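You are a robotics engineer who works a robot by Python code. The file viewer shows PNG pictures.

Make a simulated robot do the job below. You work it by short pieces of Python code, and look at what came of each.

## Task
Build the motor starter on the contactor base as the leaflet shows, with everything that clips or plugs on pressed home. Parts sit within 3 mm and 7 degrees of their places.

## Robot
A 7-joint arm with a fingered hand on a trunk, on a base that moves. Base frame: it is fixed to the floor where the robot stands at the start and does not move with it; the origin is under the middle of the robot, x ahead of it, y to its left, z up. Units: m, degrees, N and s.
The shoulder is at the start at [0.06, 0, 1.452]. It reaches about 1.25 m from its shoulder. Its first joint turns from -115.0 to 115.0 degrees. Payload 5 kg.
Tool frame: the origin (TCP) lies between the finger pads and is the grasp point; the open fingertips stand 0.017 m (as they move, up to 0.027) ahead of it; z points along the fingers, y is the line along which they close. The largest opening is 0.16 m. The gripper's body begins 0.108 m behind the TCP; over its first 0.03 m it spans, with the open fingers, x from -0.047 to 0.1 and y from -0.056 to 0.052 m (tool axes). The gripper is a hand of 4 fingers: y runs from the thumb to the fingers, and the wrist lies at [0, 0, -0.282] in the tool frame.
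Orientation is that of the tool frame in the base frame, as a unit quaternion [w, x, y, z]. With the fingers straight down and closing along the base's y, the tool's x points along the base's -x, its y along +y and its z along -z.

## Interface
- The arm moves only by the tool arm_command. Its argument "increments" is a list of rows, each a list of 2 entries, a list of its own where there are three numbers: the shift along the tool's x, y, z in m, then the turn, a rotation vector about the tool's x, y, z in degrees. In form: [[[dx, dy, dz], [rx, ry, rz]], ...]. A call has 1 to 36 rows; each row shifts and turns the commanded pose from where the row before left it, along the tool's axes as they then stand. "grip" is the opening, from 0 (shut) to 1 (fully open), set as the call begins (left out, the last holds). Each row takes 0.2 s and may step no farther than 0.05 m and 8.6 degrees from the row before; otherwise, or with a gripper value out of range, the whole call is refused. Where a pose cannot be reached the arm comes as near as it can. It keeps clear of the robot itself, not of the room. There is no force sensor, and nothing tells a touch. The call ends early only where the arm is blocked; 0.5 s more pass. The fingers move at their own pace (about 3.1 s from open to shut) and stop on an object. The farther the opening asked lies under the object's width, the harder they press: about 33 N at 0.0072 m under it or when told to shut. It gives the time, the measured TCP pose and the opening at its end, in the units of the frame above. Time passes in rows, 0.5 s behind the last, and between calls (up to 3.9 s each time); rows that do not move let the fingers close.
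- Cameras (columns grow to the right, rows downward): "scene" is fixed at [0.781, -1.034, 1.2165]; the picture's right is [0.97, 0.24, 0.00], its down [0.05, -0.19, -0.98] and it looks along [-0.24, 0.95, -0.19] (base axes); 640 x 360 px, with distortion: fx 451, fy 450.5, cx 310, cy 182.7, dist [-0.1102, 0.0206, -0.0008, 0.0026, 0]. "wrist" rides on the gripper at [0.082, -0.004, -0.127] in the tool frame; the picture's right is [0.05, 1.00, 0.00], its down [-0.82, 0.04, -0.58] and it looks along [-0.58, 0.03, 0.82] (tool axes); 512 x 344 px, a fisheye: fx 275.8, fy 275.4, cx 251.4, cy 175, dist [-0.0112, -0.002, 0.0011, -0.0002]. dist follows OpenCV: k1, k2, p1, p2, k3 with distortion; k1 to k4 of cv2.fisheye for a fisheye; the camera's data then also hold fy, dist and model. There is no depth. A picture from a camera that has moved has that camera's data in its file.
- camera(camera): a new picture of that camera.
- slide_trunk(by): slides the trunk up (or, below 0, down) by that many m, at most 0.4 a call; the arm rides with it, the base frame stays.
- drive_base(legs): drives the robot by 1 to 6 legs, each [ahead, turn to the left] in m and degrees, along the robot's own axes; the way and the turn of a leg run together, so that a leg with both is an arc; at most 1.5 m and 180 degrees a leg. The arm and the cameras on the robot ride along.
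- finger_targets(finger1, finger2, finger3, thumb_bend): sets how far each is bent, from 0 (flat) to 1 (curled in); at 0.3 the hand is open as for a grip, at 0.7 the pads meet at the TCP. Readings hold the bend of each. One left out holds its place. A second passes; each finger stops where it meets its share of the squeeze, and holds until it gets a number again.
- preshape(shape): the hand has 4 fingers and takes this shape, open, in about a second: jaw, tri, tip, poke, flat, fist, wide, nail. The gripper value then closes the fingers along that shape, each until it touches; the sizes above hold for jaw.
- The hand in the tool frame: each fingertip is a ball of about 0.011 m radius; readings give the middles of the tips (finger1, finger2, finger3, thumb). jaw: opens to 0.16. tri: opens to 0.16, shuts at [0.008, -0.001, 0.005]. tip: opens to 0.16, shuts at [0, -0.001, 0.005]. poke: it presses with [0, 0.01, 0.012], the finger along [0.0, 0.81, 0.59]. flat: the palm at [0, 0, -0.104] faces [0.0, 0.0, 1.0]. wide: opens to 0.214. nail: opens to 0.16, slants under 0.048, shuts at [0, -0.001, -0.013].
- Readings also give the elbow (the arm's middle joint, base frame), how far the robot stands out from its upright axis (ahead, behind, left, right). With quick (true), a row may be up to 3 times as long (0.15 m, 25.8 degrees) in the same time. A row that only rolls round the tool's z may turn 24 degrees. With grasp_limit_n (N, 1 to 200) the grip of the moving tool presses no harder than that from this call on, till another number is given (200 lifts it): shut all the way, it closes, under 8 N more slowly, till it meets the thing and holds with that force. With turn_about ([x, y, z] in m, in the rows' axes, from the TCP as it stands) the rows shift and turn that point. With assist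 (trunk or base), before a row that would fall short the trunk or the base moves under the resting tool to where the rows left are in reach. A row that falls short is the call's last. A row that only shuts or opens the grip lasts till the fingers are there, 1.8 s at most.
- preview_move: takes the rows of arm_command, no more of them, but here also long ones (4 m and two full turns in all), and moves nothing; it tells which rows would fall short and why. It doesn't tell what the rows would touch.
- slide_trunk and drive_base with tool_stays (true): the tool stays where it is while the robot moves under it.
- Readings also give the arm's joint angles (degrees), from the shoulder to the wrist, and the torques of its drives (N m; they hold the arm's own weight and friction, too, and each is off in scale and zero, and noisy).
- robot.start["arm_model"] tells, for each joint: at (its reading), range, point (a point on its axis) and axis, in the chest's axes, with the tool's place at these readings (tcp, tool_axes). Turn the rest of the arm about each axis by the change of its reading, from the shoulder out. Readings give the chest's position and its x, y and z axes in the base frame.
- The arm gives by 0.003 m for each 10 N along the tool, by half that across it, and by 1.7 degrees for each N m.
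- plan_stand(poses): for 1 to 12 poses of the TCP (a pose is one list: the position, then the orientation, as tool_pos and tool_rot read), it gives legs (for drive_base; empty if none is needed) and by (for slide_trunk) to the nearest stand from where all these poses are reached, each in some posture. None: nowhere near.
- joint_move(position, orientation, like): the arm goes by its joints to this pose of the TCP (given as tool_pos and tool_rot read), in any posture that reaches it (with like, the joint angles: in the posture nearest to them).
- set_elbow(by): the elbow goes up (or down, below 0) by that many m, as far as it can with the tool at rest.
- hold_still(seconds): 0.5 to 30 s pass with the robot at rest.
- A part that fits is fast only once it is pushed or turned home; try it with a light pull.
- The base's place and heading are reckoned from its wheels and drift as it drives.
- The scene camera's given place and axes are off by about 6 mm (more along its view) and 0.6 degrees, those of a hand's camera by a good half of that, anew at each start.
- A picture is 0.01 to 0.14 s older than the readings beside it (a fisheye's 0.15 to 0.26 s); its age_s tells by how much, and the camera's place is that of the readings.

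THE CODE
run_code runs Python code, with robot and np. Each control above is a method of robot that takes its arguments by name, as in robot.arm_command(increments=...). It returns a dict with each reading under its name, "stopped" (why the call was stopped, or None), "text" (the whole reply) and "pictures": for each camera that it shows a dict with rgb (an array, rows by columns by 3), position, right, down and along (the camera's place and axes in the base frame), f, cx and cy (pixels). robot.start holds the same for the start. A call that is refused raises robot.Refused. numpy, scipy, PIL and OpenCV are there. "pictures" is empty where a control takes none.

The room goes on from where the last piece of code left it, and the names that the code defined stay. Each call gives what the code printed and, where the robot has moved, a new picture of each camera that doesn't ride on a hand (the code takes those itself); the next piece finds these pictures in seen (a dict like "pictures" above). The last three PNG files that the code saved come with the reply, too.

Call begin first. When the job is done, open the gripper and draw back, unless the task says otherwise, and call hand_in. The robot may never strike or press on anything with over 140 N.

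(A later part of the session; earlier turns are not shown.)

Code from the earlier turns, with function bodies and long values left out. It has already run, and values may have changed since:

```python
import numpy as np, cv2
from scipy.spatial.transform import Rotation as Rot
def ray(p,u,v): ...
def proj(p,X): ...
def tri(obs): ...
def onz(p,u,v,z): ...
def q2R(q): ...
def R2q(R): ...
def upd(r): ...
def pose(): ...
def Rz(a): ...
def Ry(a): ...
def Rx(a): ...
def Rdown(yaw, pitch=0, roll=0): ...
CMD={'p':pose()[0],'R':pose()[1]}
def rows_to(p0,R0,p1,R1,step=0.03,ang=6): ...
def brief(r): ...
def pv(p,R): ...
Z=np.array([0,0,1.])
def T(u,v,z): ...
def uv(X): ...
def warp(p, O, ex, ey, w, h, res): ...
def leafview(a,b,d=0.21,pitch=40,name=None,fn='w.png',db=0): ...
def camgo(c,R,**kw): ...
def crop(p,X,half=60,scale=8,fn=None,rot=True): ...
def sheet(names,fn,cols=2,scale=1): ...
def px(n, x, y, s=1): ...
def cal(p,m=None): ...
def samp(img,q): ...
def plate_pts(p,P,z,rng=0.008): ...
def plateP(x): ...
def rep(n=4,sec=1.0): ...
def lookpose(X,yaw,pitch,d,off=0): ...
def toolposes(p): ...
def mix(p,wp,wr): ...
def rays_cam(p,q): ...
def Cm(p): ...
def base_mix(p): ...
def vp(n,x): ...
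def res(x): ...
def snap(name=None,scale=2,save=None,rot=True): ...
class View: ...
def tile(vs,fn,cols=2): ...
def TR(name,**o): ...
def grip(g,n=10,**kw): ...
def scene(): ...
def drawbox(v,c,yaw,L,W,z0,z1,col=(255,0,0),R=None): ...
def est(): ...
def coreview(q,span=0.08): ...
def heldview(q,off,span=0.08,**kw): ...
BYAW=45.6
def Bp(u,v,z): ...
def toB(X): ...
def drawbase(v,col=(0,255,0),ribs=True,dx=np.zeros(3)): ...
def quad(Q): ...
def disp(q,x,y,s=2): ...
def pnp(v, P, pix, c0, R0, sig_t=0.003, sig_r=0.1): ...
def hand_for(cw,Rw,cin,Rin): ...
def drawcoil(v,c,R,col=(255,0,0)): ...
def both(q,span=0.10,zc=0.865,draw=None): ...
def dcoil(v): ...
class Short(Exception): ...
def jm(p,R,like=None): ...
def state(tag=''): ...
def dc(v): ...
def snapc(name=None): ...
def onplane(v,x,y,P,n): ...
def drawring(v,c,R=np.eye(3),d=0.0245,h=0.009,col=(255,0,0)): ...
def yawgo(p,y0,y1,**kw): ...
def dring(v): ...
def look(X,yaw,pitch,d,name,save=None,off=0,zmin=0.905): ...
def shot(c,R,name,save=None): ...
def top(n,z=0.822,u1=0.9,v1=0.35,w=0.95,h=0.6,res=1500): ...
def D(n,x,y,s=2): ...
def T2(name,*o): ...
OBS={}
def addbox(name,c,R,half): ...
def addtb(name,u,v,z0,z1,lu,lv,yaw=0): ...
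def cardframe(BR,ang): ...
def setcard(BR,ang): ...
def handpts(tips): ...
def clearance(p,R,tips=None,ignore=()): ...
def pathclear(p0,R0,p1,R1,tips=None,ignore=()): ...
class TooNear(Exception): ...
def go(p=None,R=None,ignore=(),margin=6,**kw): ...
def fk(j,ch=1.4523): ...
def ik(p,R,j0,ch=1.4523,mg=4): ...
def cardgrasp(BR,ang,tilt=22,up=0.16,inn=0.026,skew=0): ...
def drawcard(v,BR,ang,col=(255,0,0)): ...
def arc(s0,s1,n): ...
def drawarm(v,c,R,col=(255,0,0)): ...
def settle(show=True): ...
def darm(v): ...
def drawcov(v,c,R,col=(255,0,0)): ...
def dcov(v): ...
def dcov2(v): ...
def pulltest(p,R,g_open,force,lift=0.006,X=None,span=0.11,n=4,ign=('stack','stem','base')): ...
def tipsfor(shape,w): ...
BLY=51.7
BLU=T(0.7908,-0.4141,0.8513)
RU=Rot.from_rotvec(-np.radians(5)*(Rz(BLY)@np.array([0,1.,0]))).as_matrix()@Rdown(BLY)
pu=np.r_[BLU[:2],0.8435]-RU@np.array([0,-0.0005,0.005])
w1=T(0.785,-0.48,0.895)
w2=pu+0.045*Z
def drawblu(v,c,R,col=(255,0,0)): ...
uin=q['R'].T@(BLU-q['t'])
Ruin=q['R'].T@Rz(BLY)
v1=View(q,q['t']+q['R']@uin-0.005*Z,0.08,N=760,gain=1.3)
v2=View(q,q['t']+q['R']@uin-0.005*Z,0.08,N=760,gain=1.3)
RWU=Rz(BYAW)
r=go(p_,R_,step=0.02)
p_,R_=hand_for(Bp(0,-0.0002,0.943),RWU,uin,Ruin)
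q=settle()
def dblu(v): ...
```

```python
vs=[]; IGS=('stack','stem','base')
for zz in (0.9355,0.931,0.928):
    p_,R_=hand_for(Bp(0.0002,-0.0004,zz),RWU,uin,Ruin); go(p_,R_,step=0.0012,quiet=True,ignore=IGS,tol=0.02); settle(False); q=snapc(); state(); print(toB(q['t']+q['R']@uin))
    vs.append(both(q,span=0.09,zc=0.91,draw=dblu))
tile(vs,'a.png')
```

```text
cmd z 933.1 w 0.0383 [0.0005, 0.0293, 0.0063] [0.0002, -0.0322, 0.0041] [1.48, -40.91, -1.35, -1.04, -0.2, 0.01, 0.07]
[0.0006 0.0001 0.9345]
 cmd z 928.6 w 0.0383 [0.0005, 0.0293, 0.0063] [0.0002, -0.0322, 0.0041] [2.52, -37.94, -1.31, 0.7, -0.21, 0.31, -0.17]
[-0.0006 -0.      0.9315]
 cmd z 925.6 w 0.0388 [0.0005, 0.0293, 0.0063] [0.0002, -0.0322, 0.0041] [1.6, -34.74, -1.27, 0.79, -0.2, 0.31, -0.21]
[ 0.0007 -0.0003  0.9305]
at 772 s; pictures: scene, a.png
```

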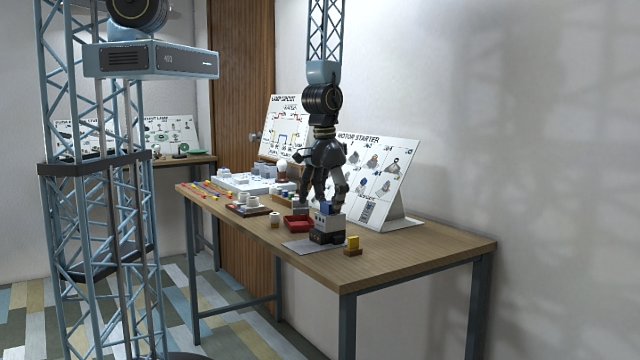

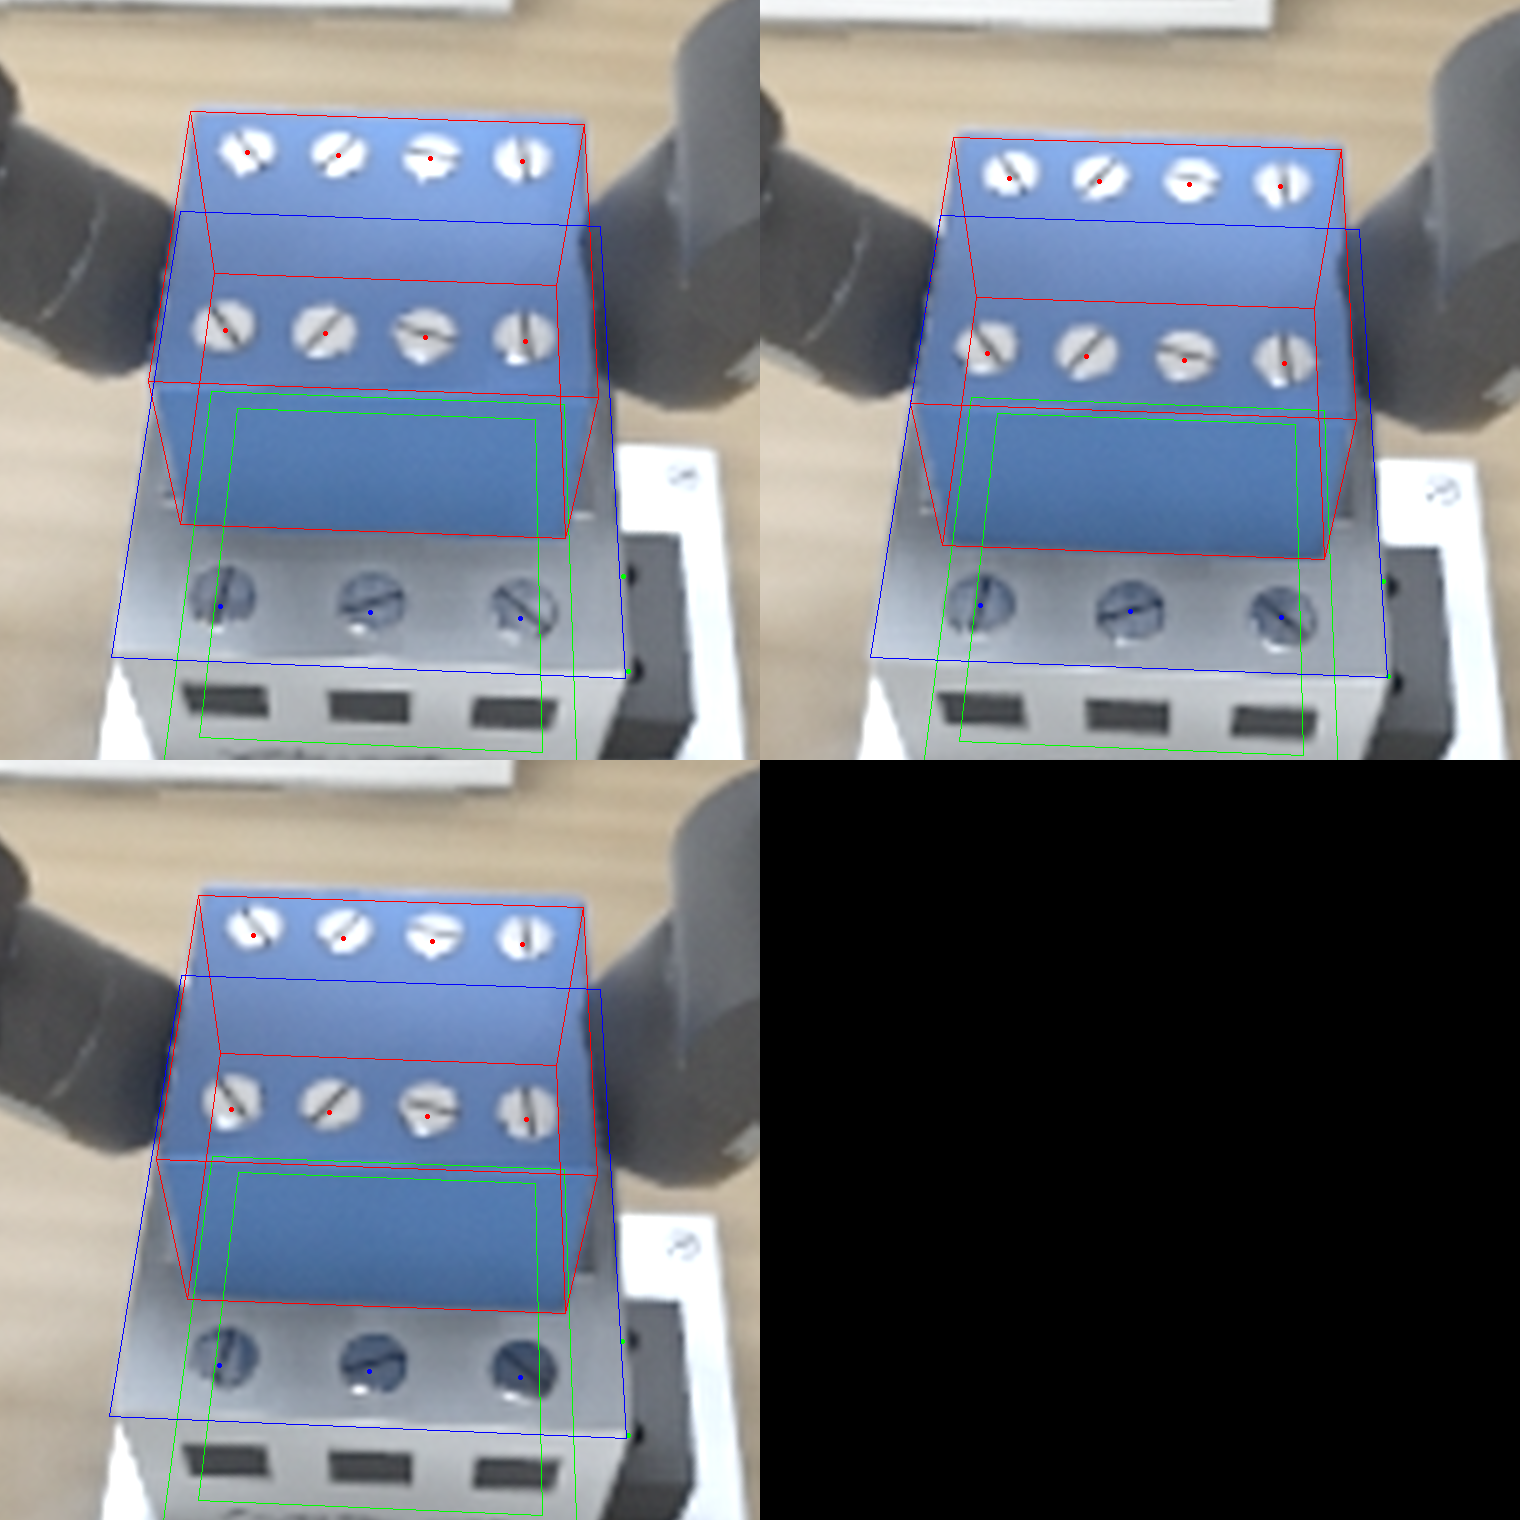

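```python
p_,R_=hand_for(Bp(0.0002,-0.0004,0.9315),RWU,uin,Ruin); go(p_,R_,step=0.002,quiet=True,ignore=IGS); grip(0.36,8,grasp_limit_n=200)
go(CMD['p']+0.045*Z,step=0.008,quiet=True,ignore=IGS); addtb('stem',0.465,-0.2975,0.82,0.932,0.037,0.045)
RF=Rdown(BYAW); go(Bp(0,0.001,0.965),RF,quiet=True); grip(0.03,10)
go(Bp(0,0.001,0.953),RF,step=0.004,quiet=True,ignore=IGS); settle(); state()
def dblu2(v): drawblu(v,Bp(0,0,0.931),Rz(BYAW)); drawbox(v,Bp(0,0,0.901),BYAW,0.065,0.0572,0,0,(0,0,255))
vs=[]; PQ=[]
for zz in (0.947,0.943,0.938,0.933):
    go(Bp(0,0.001,zz),step=0.0015,quiet=True,tol=0.03,ignore=IGS); settle(False); q=snapc(); state(); print(toB(q['t'])); PQ.append(q)
    vs.append(both(q,span=0.09,zc=0.91,draw=dblu2))
tile(vs,'a.png')
```

```text
est-cmd mm [-0.5  0.6 -0.2] rot [ 0.01 -0.1  -0.01]
 cmd z 953.0 w 0.0047 [0.0001, 0.0133, 0.0059] [-0.0002, -0.0149, 0.0043] [2.33, -39.63, -0.58, -1.16, -0.42, 0.0, -0.18]
 cmd z 947.0 w 0.0068 [0.0001, 0.0133, 0.0059] [0.0, -0.0139, 0.0027] [0.13, -34.71, 1.41, -0.51, -0.3, -0.61, -0.18]
[-0.0005  0.0011  0.9494]
 cmd z 943.0 w 0.0049 [0.0001, 0.0133, 0.0059] [0.0003, -0.0132, 0.0034] [1.88, -27.58, 2.45, -0.42, -0.38, -0.84, -0.04]
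[-0.0005  0.0003  0.9496]
 cmd z 938.0 w 0.0045 [0.001, 0.012, 0.0067] [0.0002, -0.0154, 0.0051] [0.64, -21.39, 1.8, 0.19, -0.27, -0.79, -0.13]
[-0.0001  0.0008  0.9496]
 cmd z 933.0 w 0.0084 [-0.0001, 0.0067, 0.0031] [0.0006, -0.0115, -0.0007] [-3.77, -18.05, 7.59, 1.97, -0.22, -1.24, -0.05]
[-0.0002 -0.0036  0.9467]
at 789 s; pictures: scene, a.png
```

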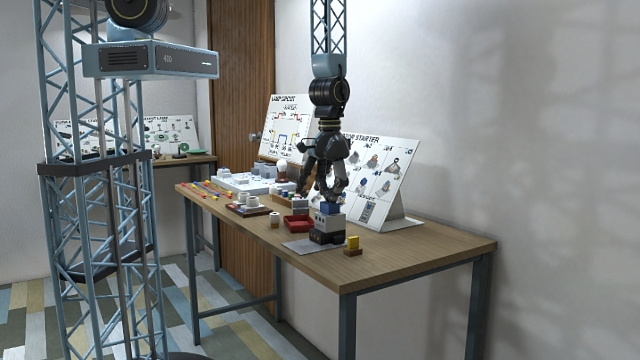

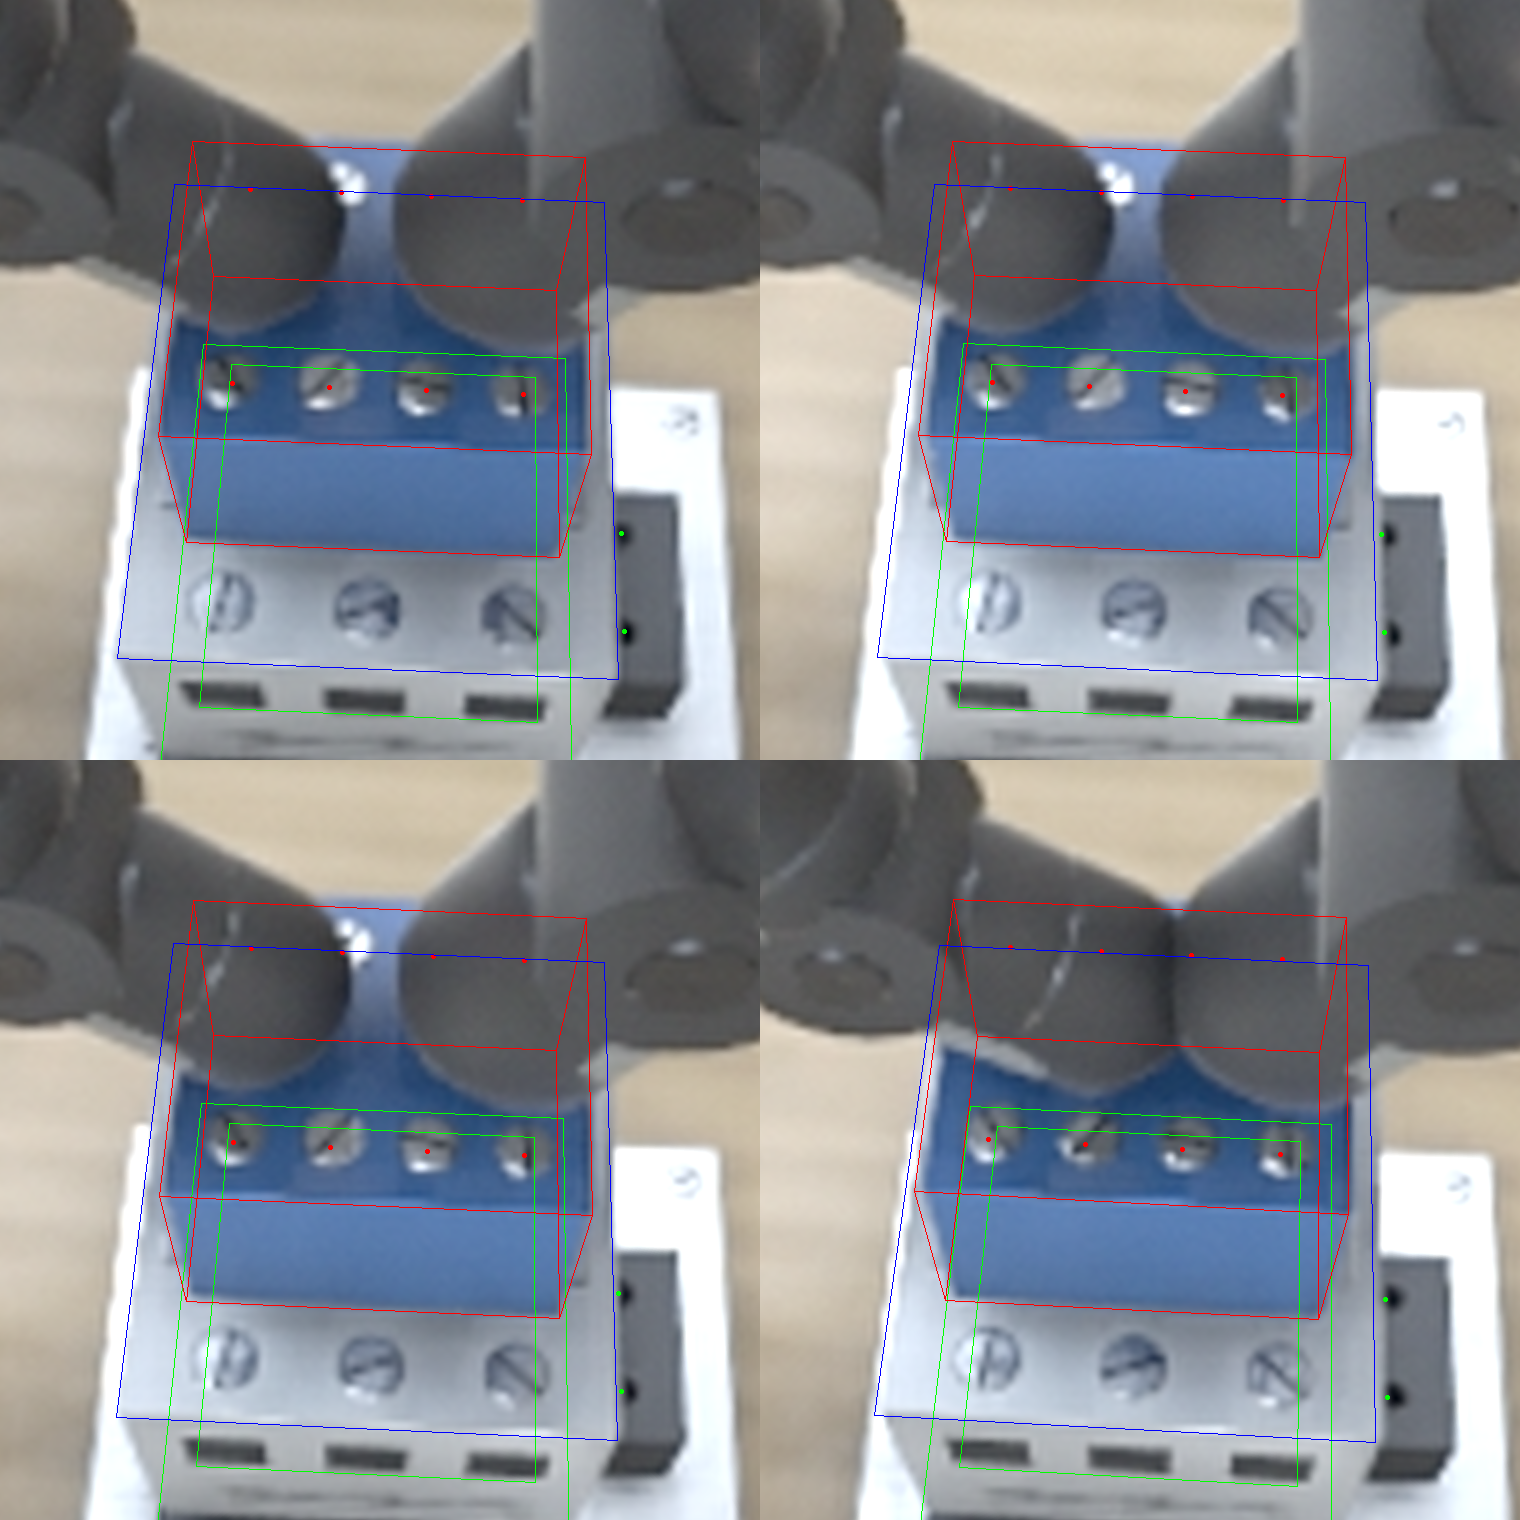

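```python
go(Bp(0,0.001,0.97),step=0.003,quiet=True,tol=0.03,ignore=IGS); grip(0.37,10); state()
pulltest(Bp(0,0.0,0.928),RF,0.37,2,X=Bp(0,0,0.91),span=0.1)
```

```text
cmd z 970.0 w 0.0579 [0.0011, 0.0402, 0.0061] [-0.0001, -0.0421, 0.0036] [1.84, -39.19, 1.35, -1.67, -0.24, 0.23, -0.19]
est-cmd mm [-0.   0.8 -0.9] rot [ 0.03 -0.08  0.05]
shut cmd z 928.0 w 0.0398 [-0.0001, 0.0302, 0.0062] [0.0, -0.0331, 0.0037] [1.67, -39.19, 0.21, 0.33, -0.14, 0.06, -0.26]
 cmd z 929.5 w 0.0399 [-0.0001, 0.0302, 0.0062] [0.0, -0.0331, 0.0037] [1.79, -40.34, 0.87, -0.9, -0.26, 0.15, -0.3]
   z 926.9
 cmd z 931.0 w 0.0399 [-0.0001, 0.0302, 0.0062] [0.0, -0.0331, 0.0037] [1.54, -39.76, -1.33, -0.08, -0.31, -0.06, -0.33]
   z 929.1
 cmd z 932.5 w 0.0399 [-0.0001, 0.0302, 0.0062] [0.0, -0.0331, 0.0037] [1.7, -41.57, 0.53, -0.66, -0.26, 0.14, -0.03]
   z 930.9
 cmd z 934.0 w 0.0399 [-0.0001, 0.0302, 0.0062] [0.0, -0.0331, 0.0037] [2.53, -40.55, 0.26, -1.21, -0.2, 0.11, -0.17]
   z 932.8
at 809 s; pictures: scene, a.png
```

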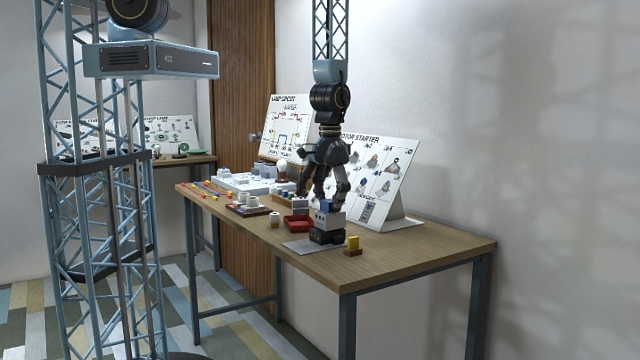

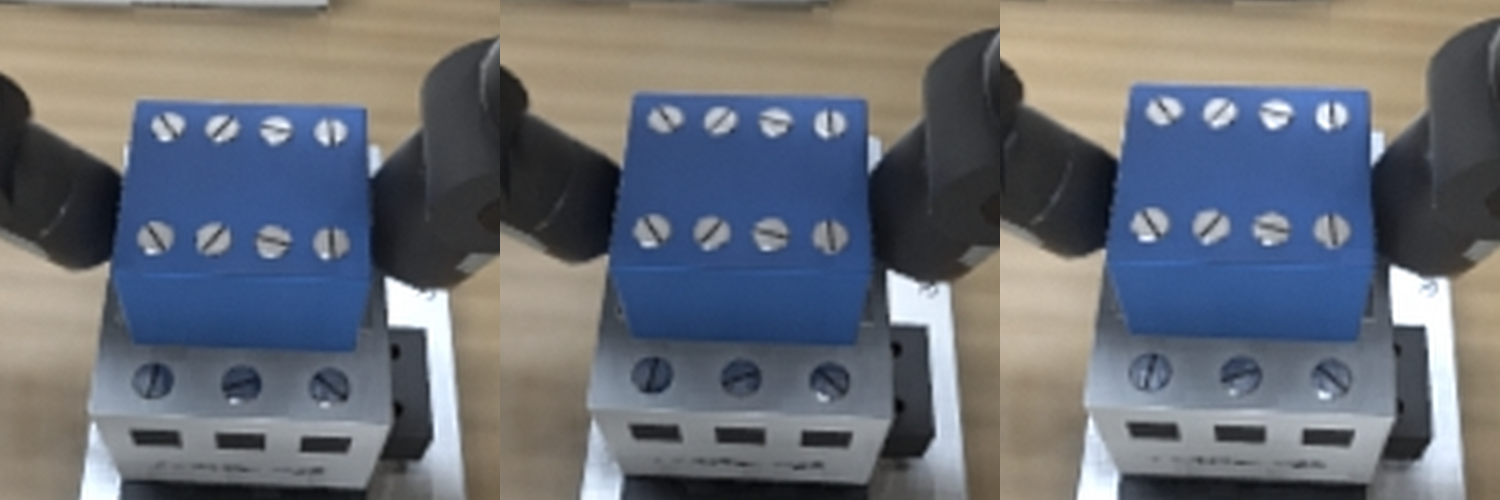

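```python
vs=[View(snapc(),Bp(0,0,0.895),0.12,N=760,gamma=0.8)]
for zz in (0.931,0.928):
    go(Bp(0,0,zz),step=0.001,quiet=True,ignore=IGS,tol=0.02); settle(False); q=snapc(); state(); print(toB(q['t']))
vs.append(View(q,Bp(0,0,0.895),0.12,N=760,gamma=0.8))
for v in vs: dblu2(v); drawcov(v,Bp(0,0,0.901),Rz(BYAW),(0,0,255))
tile(vs,'a.png')
```

```text
cmd z 931.0 w 0.0399 [-0.0001, 0.0302, 0.0062] [0.0, -0.0331, 0.0037] [1.31, -41.53, 1.28, 0.77, -0.25, 0.11, -0.12]
[-0.0003 -0.0005  0.929 ]
 cmd z 928.0 w 0.0399 [-0.0001, 0.0302, 0.0062] [0.0, -0.0331, 0.0037] [-0.14, -41.18, 0.59, -0.91, -0.3, 0.25, -0.26]
[0.     0.0009 0.9263]
at 812 s; pictures: scene, a.png
```

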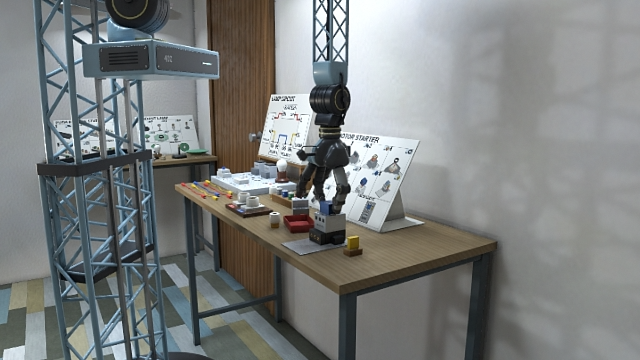

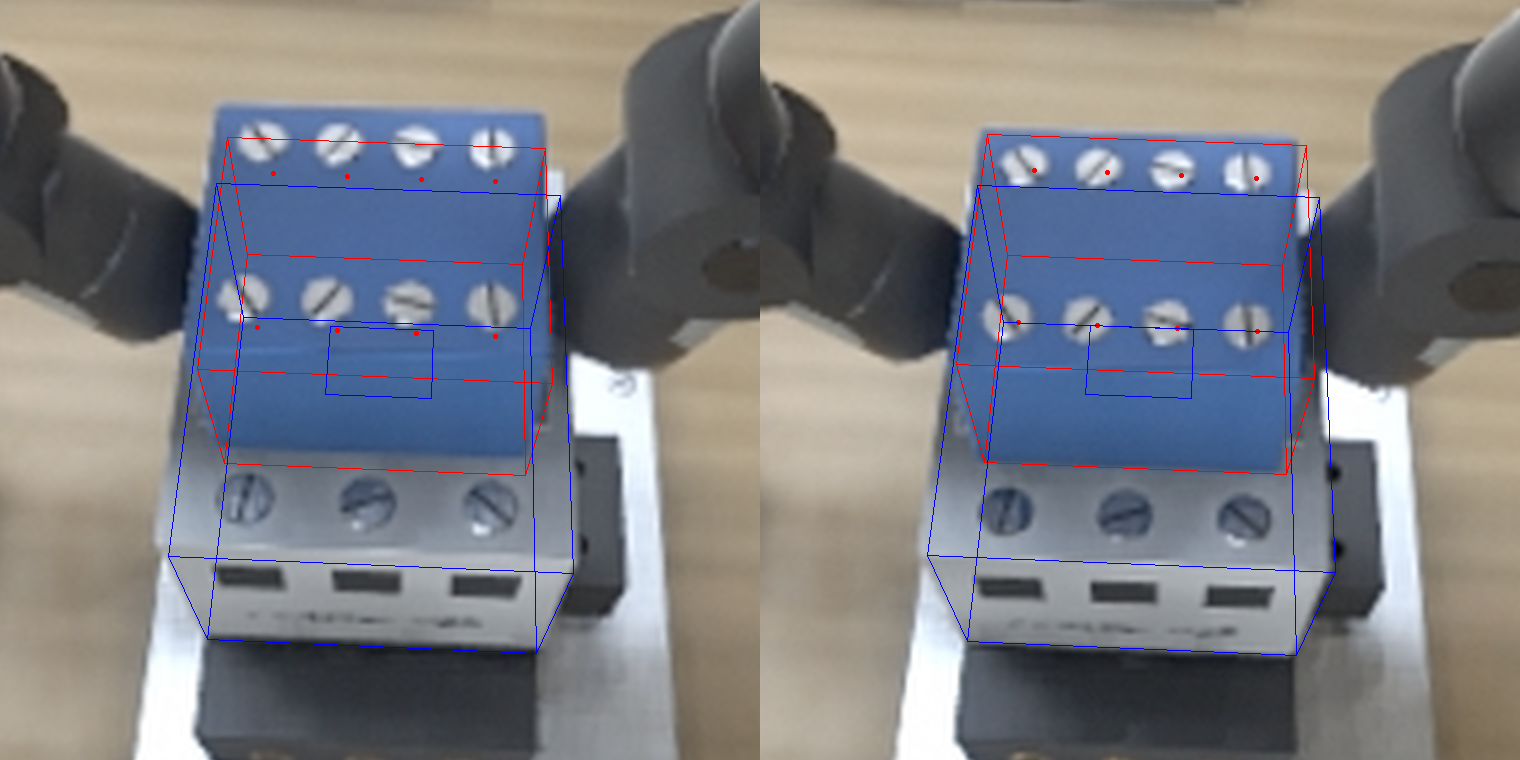

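```python
grip(0,6,grasp_limit_n=200); upd(robot.hold_still(seconds=1.5)); state('firm')
def rel(q):
    # image row offsets (px in a 0.12 m / 760 px view) of blue, cover and socket patches
    return View(q,Bp(0,0,0.895),0.12,N=500,gamma=0.8)
go(Bp(0,0,0.921),step=0.001,quiet=True,ignore=IGS,tol=0.02); settle(False); q=snapc(); state('press'); print(toB(q['t']))
go(Bp(0,0,0.927),step=0.0015,quiet=True,ignore=IGS,tol=0.02)
RT=Rdown(BYAW+4.5)
rows=rows_to(CMD['p'],CMD['R'],CMD['p'],RT,0.01,0.75); upd(robot.arm_command(increments=rows)); CMD['R']=RT; settle(); q=snapc(); state('twist'); vs=[rel(q)]
for zz in (0.929,0.9305,0.932,0.9335,0.935):
    rows=rows_to(CMD['p'],CMD['R'],Bp(0,0,zz),RT,0.0008,1); upd(robot.arm_command(increments=rows)); CMD['p']=Bp(0,0,zz); settle(False); q=snapc(); state(); print('   ',toB(q['t']),np.degrees(Rot.from_matrix(q['R']@RF.T).as_rotvec()))
    vs.append(rel(q))
    if q['t'][2]>0.9295: break
tile(vs,'a.png',3)
```

```text
firm cmd z 928.0 w 0.0379 [-0.0004, 0.0284, 0.0061] [0.0, -0.0309, 0.0042] [2.06, -41.32, -0.55, -1.48, -0.25, 0.17, 0.01]
press cmd z 921.0 w 0.0388 [0.0002, 0.0292, 0.0047] [0.0, -0.0309, 0.0042] [0.71, -30.99, 0.67, 0.14, -0.25, -0.04, -0.02]
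[-0.0005 -0.0001  0.9248]
est-cmd mm [ 0.  -0.1 -0.8] rot [ 0.   -0.05 -0.86]
twist cmd z 927.0 w 0.0386 [0.0, 0.0288, 0.0064] [0.0, -0.0309, 0.0042] [1.11, -40.46, 0.05, -1.5, -0.73, -0.31, -0.99]
 cmd z 929.0 w 0.0385 [0.0, 0.0288, 0.0064] [0.0, -0.0309, 0.0042] [1.88, -42.31, -0.18, -0.73, -0.68, 0.21, -0.37]
    [0.0001 0.0002 0.9272] [-0.103  -0.0015  3.878 ]
 cmd z 930.5 w 0.0383 [0.0, 0.0288, 0.0064] [0.0, -0.0309, 0.0042] [2.16, -42.11, -0.58, -0.17, -0.47, 0.1, -0.4]
    [-0.0003  0.0004  0.9277] [-0.0846 -0.0654  3.8714]
 cmd z 932.0 w 0.0387 [0.0, 0.0288, 0.0064] [0.0, -0.0309, 0.0042] [1.95, -41.15, -0.36, 0.16, -0.34, -0.02, -0.31]
    [0.0007 0.001  0.9301] [ 0.0368 -0.1286  4.3428]
at 824 s; pictures: scene, a.png
```

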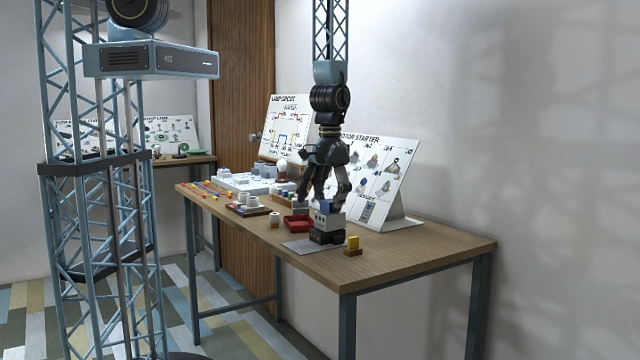

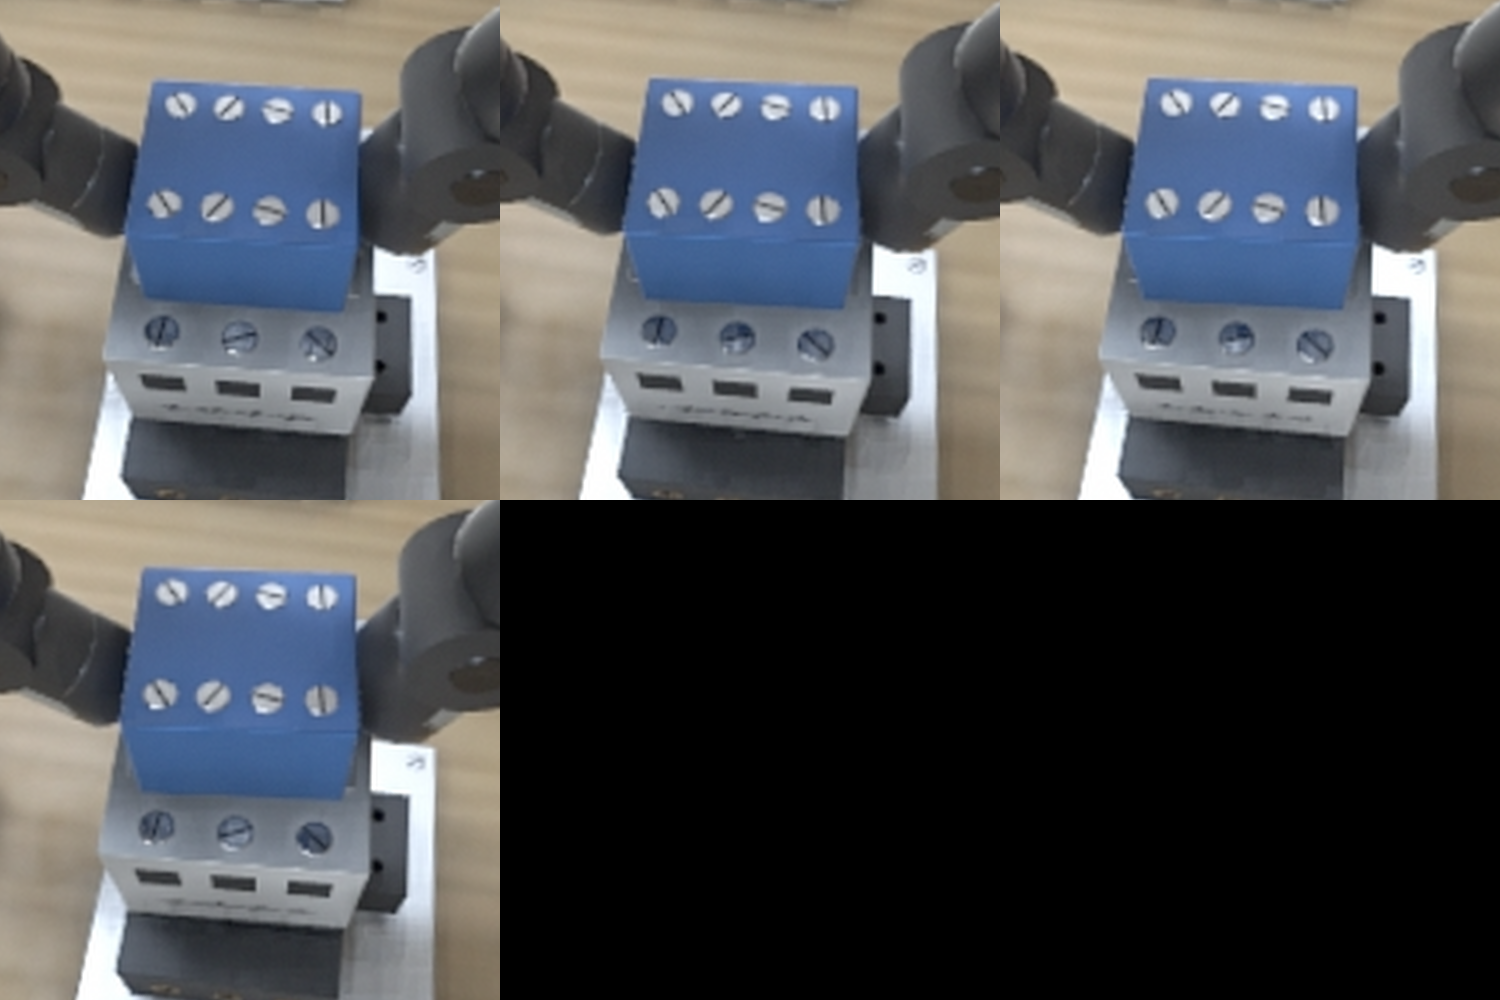

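```python
s=scene()
tile([View(vs[2].p,Bp(-0.02,0,0.885),0.10,N=760,gamma=0.7),View(vs[3].p,Bp(-0.02,0,0.885),0.10,N=760,gamma=0.7)],'a.png')
View(s,Bp(0,0,0.885),0.15,N=760,gamma=0.7).im.save('b.png')
```

```text
at 824 s; pictures: a.png, b.png
```

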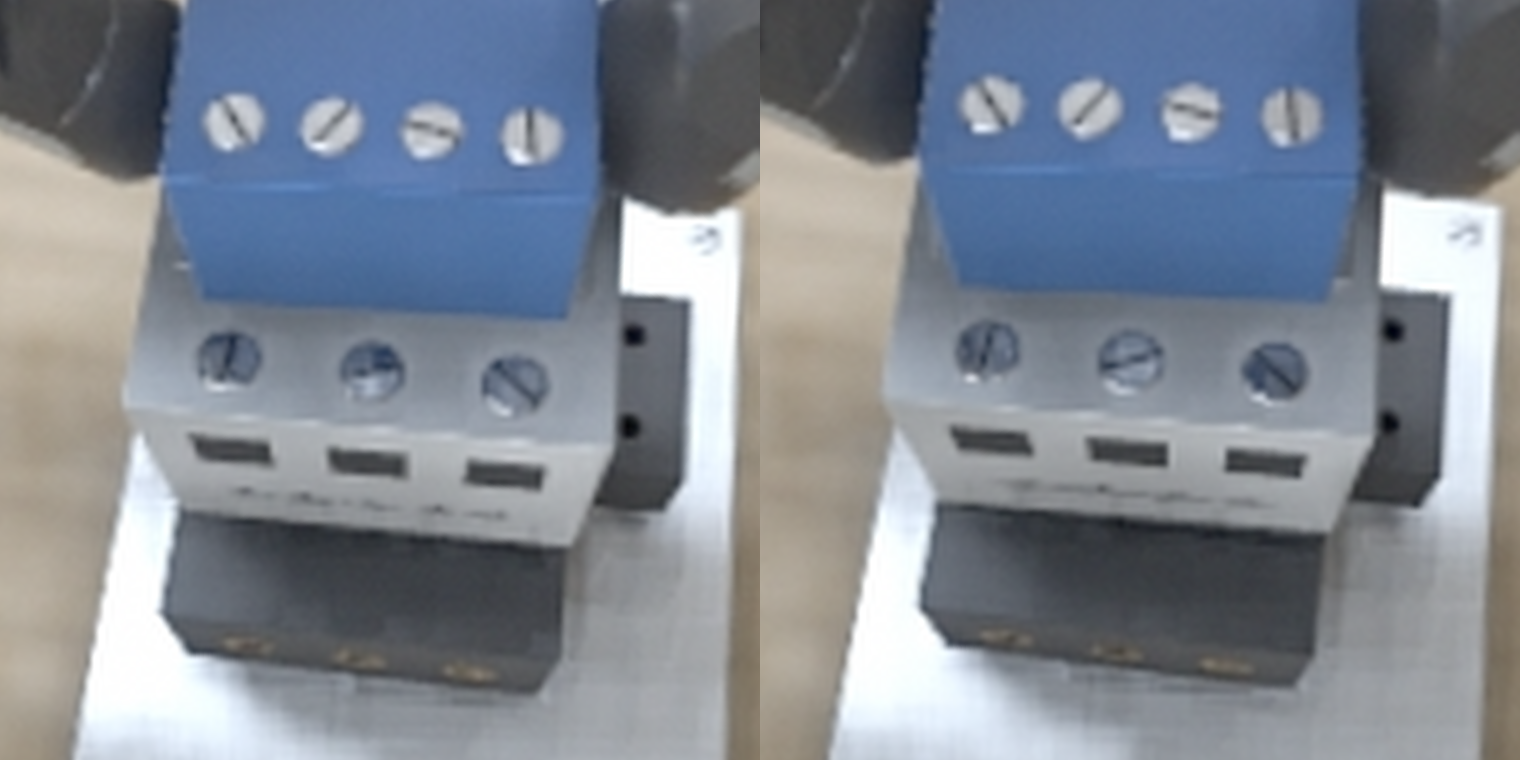

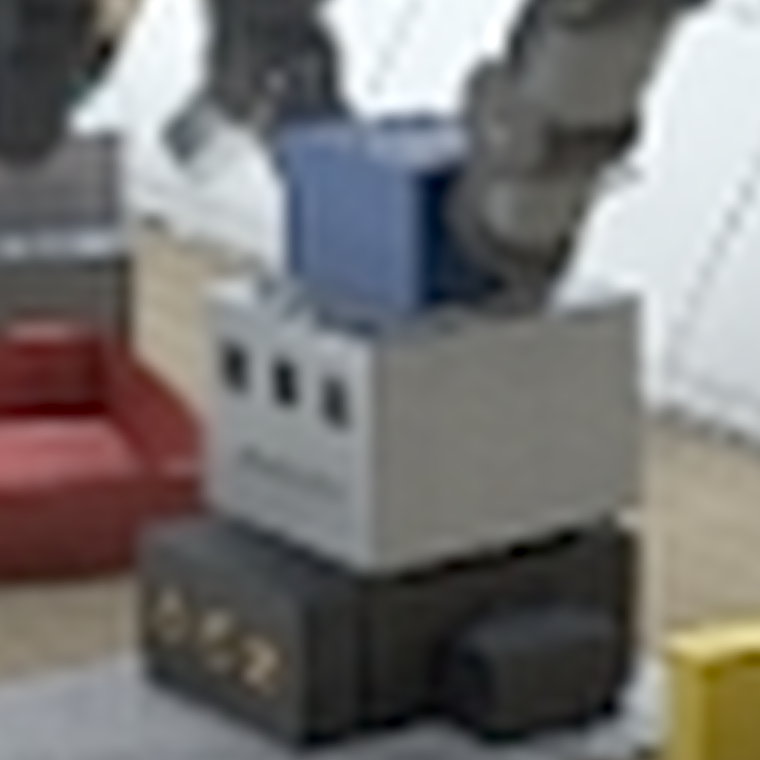

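```python
def raw(p,R,step=0.001,ang=0.75):
    rows=rows_to(CMD['p'],CMD['R'],p,R,step,ang); r=upd(robot.arm_command(increments=rows)); CMD['p'],CMD['R']=np.array(p),R
    if r['stopped']: print(r['text'])
    settle(False); return snapc()
q=raw(Bp(0,0,0.928),RT); q=raw(Bp(0,0,0.928),RF); state('untwisted'); v1=View(q,Bp(-0.02,0,0.885),0.10,N=760,gamma=0.7); s1=scene()
q=raw(Bp(0,0,0.9325),RF); state('lift'); print(toB(q['t'])); v2=View(q,Bp(-0.02,0,0.885),0.10,N=760,gamma=0.7); s2=scene()
tile([v1,v2]+[View(s,Bp(0,0,0.885),0.15,N=760,gamma=0.7) for s in (s1,s2)],'a.png')
```

```text
untwisted cmd z 928.0 w 0.0387 [0.0, 0.0288, 0.0064] [0.0, -0.0309, 0.0042] [2.93, -41.52, 0.84, -1.22, -0.33, -0.08, -0.3]
lift cmd z 932.5 w 0.0387 [0.0, 0.0288, 0.0064] [0.0, -0.0309, 0.0042] [2.07, -40.67, -0.28, -0.55, -0.33, -0.05, -0.23]
[0.0004 0.001  0.9317]
at 829 s; pictures: scene, a.png
```

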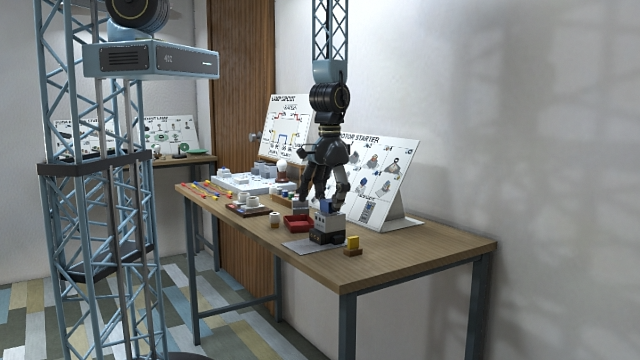

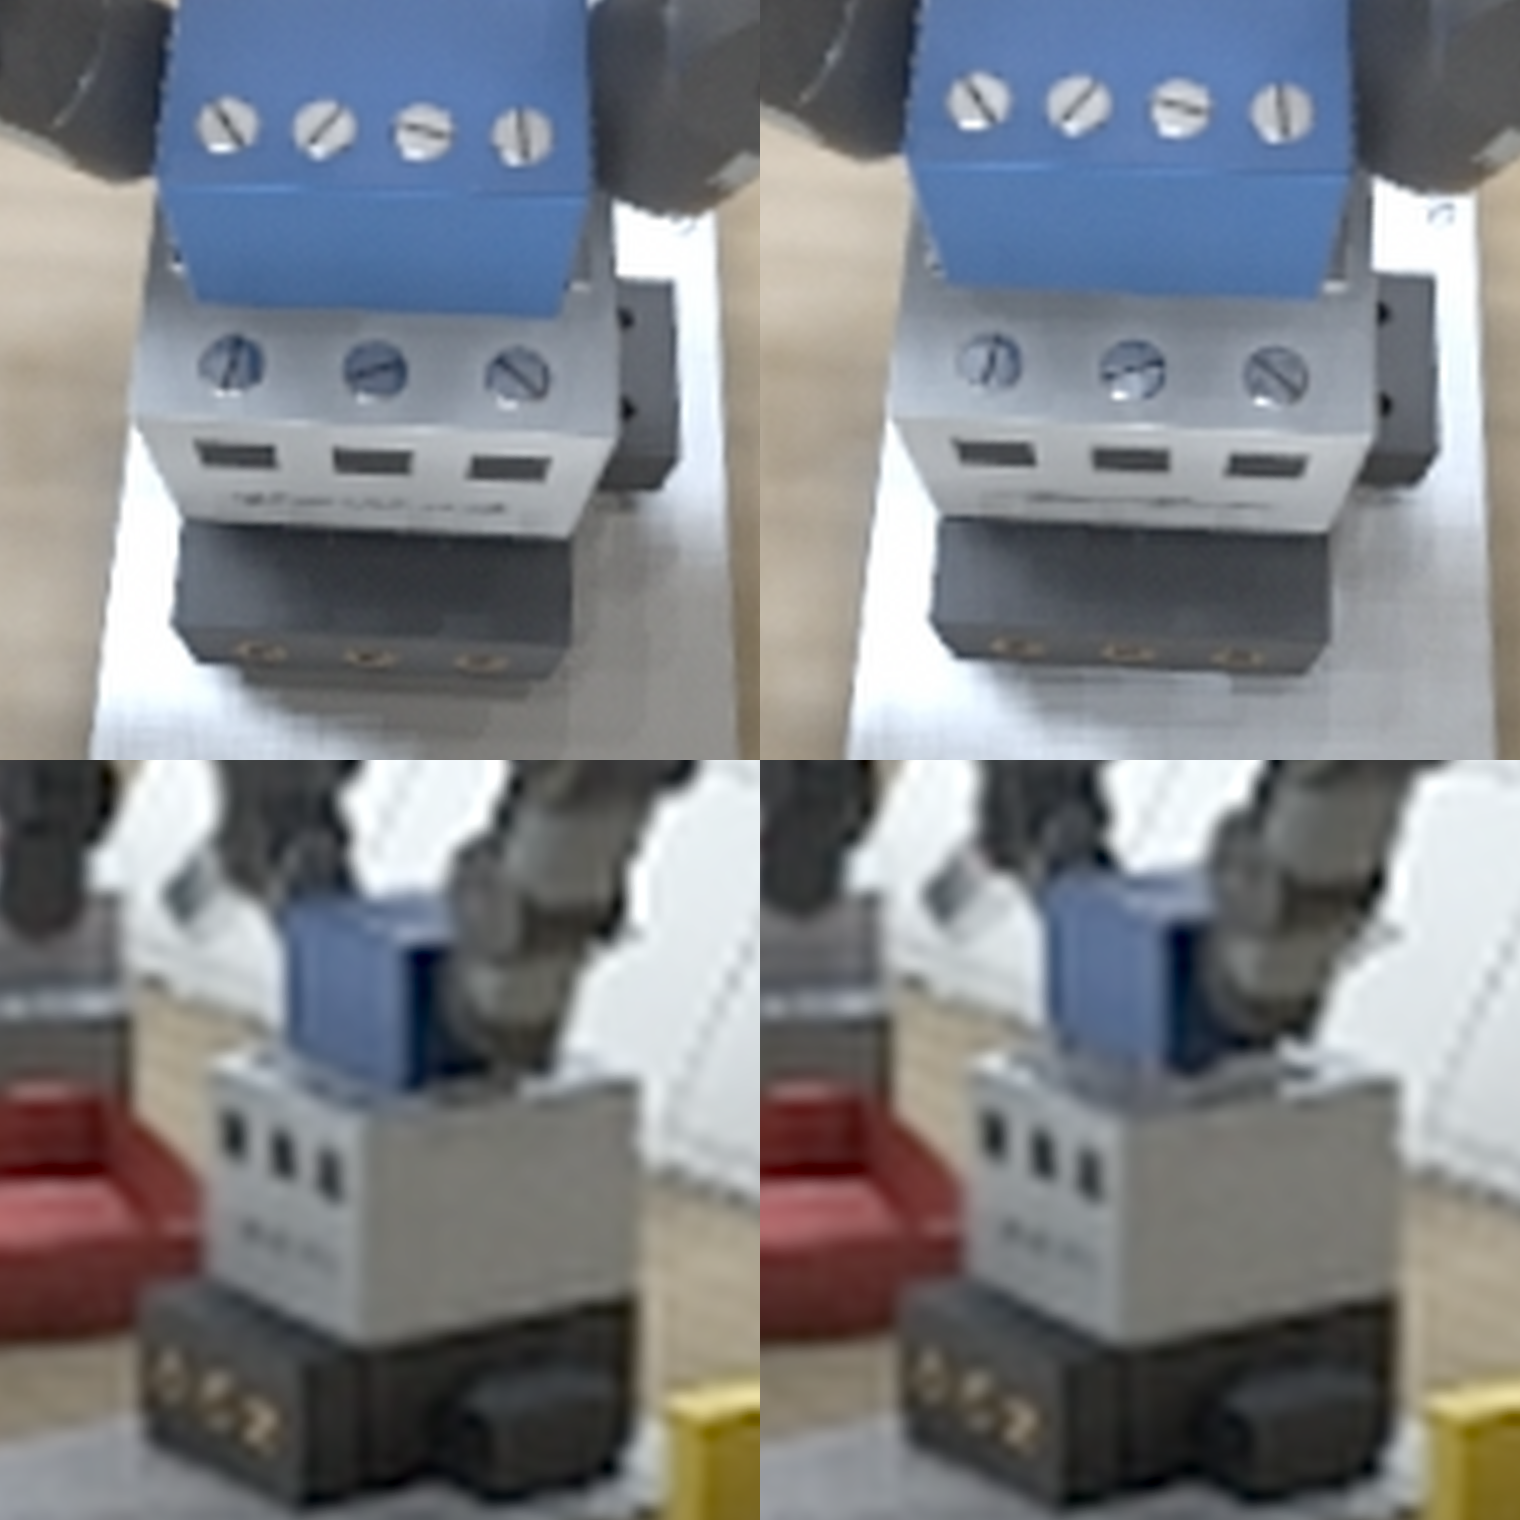

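```python
import inspect
print(OBS.keys() if hasattr(OBS,'keys') else OBS)
state('now')
print(CMD)
```

```text
{'u0': <View object at 0x7f991713bed0>, 'u1': <View object at 0x7f991713bbb0>, 'u2': <View object at 0x7f991713bf70>} 'dict' object has no attribute '__name__'
dict_keys(['card', 'cardfoot', 'brace', 'table', 'wall', 'plate', 'base', 'socket', 'yellow', 'holder', 'tray', 'cap1', 'cap2', 'relay', 'rack', 'fuseboard', 'fuse1', 'fuse2', 'burnt', 'lampboard', 'lampsign', 'lampparts', 'stack', 'stem'])
now cmd z 932.5 w 0.0387 [0.0, 0.0288, 0.0064] [0.0, -0.0309, 0.0042] [2.07, -40.67, -0.28, -0.55, -0.33, -0.05, -0.23]
{'p': array([0.5373, 0.128 , 0.9325]), 'R': array([[-0.6997, -0.7145,  0.    ],
       [-0.7145,  0.6997,  0.    ],
       [ 0.    ,  0.    , -1.    ]])}
at 829 s; pictures: none, as the robot has not moved
```

```python
go(Bp(0,0,0.945),RF,step=0.002,quiet=True,ignore=IGS); go(Bp(0,0,0.99),RF,step=0.008,quiet=True,ignore=IGS); q=settle(); state('up')
snap('bl_up',save='a.png')
PK=T(0.55,-0.48)
for z in (0.95,0.85):
    print(z,pathclear(PK*[1,1,0]+[0,0,0.99],RF,PK*[1,1,0]+[0,0,z],RF,tipsfor('tip',0.044)), pathclear(PK*[1,1,0]+[0,0,0.99],RF,PK*[1,1,0]+[0,0,z],RF,tipsfor('tip',0.07)))
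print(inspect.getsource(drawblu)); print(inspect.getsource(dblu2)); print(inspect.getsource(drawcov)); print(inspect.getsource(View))
```

```text
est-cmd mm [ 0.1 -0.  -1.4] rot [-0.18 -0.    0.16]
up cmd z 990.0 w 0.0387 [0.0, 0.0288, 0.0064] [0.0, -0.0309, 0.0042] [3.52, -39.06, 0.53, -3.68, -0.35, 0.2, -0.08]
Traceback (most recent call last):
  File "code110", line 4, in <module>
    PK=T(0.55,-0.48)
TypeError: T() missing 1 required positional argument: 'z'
at 833 s; pictures: scene, a.png
```

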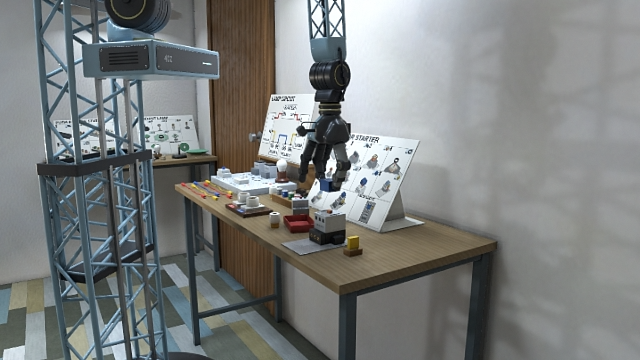

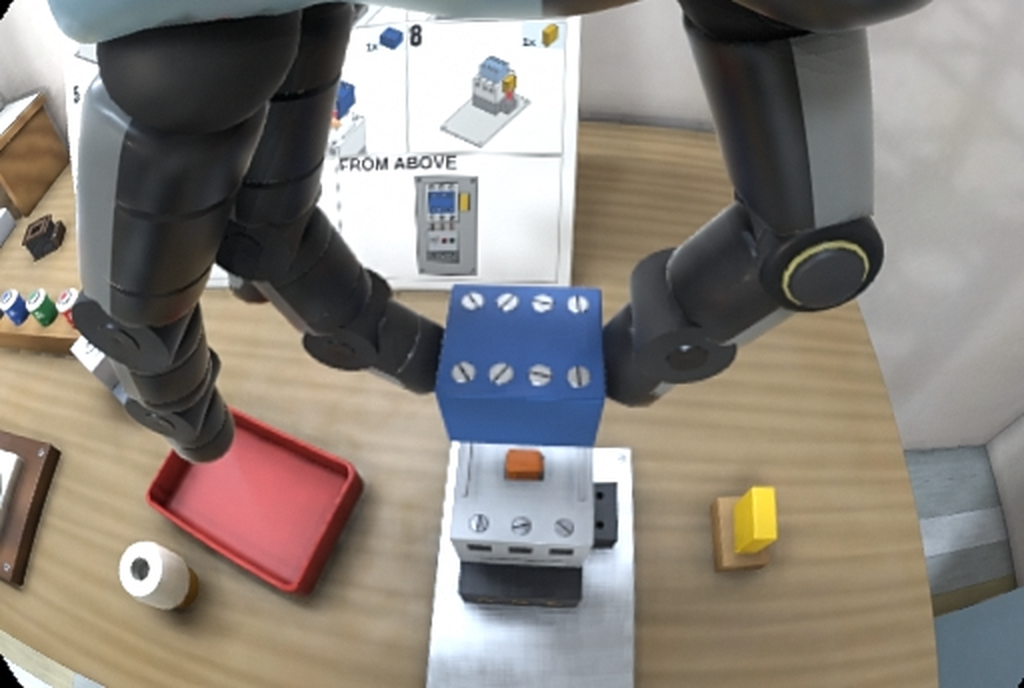

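```python
PK=lambda z: T(0.55,-0.48,z)
for w in (0.044,0.07): print(pathclear(PK(0.99),RF,PK(0.85),RF,tipsfor('tip',w),('table',)))
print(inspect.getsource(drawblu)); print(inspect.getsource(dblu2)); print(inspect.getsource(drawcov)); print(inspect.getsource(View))
```

```text
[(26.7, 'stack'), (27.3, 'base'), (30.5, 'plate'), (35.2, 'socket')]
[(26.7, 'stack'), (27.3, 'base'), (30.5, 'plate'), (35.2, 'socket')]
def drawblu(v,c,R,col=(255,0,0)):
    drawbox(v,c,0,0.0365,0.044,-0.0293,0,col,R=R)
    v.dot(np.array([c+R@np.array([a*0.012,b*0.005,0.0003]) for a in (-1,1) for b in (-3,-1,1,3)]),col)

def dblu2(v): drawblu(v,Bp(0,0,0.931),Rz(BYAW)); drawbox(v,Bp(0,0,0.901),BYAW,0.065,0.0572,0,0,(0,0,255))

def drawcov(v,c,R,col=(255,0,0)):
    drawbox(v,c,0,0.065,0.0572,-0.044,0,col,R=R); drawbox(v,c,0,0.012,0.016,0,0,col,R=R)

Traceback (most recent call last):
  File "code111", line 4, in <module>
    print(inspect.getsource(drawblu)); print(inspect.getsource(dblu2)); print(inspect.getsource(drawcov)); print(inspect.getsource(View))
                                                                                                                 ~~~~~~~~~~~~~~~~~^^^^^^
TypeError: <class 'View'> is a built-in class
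at 833 s; pictures: none, as the robot has not moved
```

```python
go(PK(0.99),RF,quiet=True,ignore=IGS); go(PK(0.875),RF,step=0.015,quiet=True,ignore=('table',)); q=settle(); state()
go(PK(0.854),RF,step=0.005,quiet=True,ignore=('table',)); q=settle(); state()
for z in (0.852,0.850,0.8485):
    q=raw(PK(z),RF); state(); print(q['t'][2])
snap('bl_park',save='a.png')
```

```text
est-cmd mm [ 0.   0.  -0.7] rot [-0.09 -0.15 -0.13]
 cmd z 875.0 w 0.0383 [0.0, 0.0288, 0.0064] [0.0, -0.0309, 0.0042] [2.13, -48.68, 4.27, -4.59, -0.2, 0.02, -0.14]
est-cmd mm [ 0.7  0.4 -0.5] rot [-0.12 -0.19 -0.13]
 cmd z 854.0 w 0.0383 [0.0, 0.0288, 0.0064] [0.0, -0.0309, 0.0042] [2.81, -48.44, 4.86, -4.04, -0.22, 0.13, -0.19]
 cmd z 852.0 w 0.0383 [0.0, 0.0288, 0.0064] [0.0, -0.0309, 0.0042] [1.04, -48.98, 5.43, -5.27, -0.27, 0.03, -0.21]
0.8503942671901041
 cmd z 850.0 w 0.0383 [0.0, 0.0288, 0.0064] [0.0, -0.0309, 0.0042] [2.7, -50.17, 4.98, -5.79, -0.16, 0.04, -0.3]
0.8482023435030162
 cmd z 848.5 w 0.0383 [0.0, 0.0288, 0.0064] [0.0, -0.0309, 0.0042] [2.32, -48.92, 3.62, -5.24, -0.16, 0.17, -0.34]
0.8471314736958122
at 843 s; pictures: scene, a.png
```

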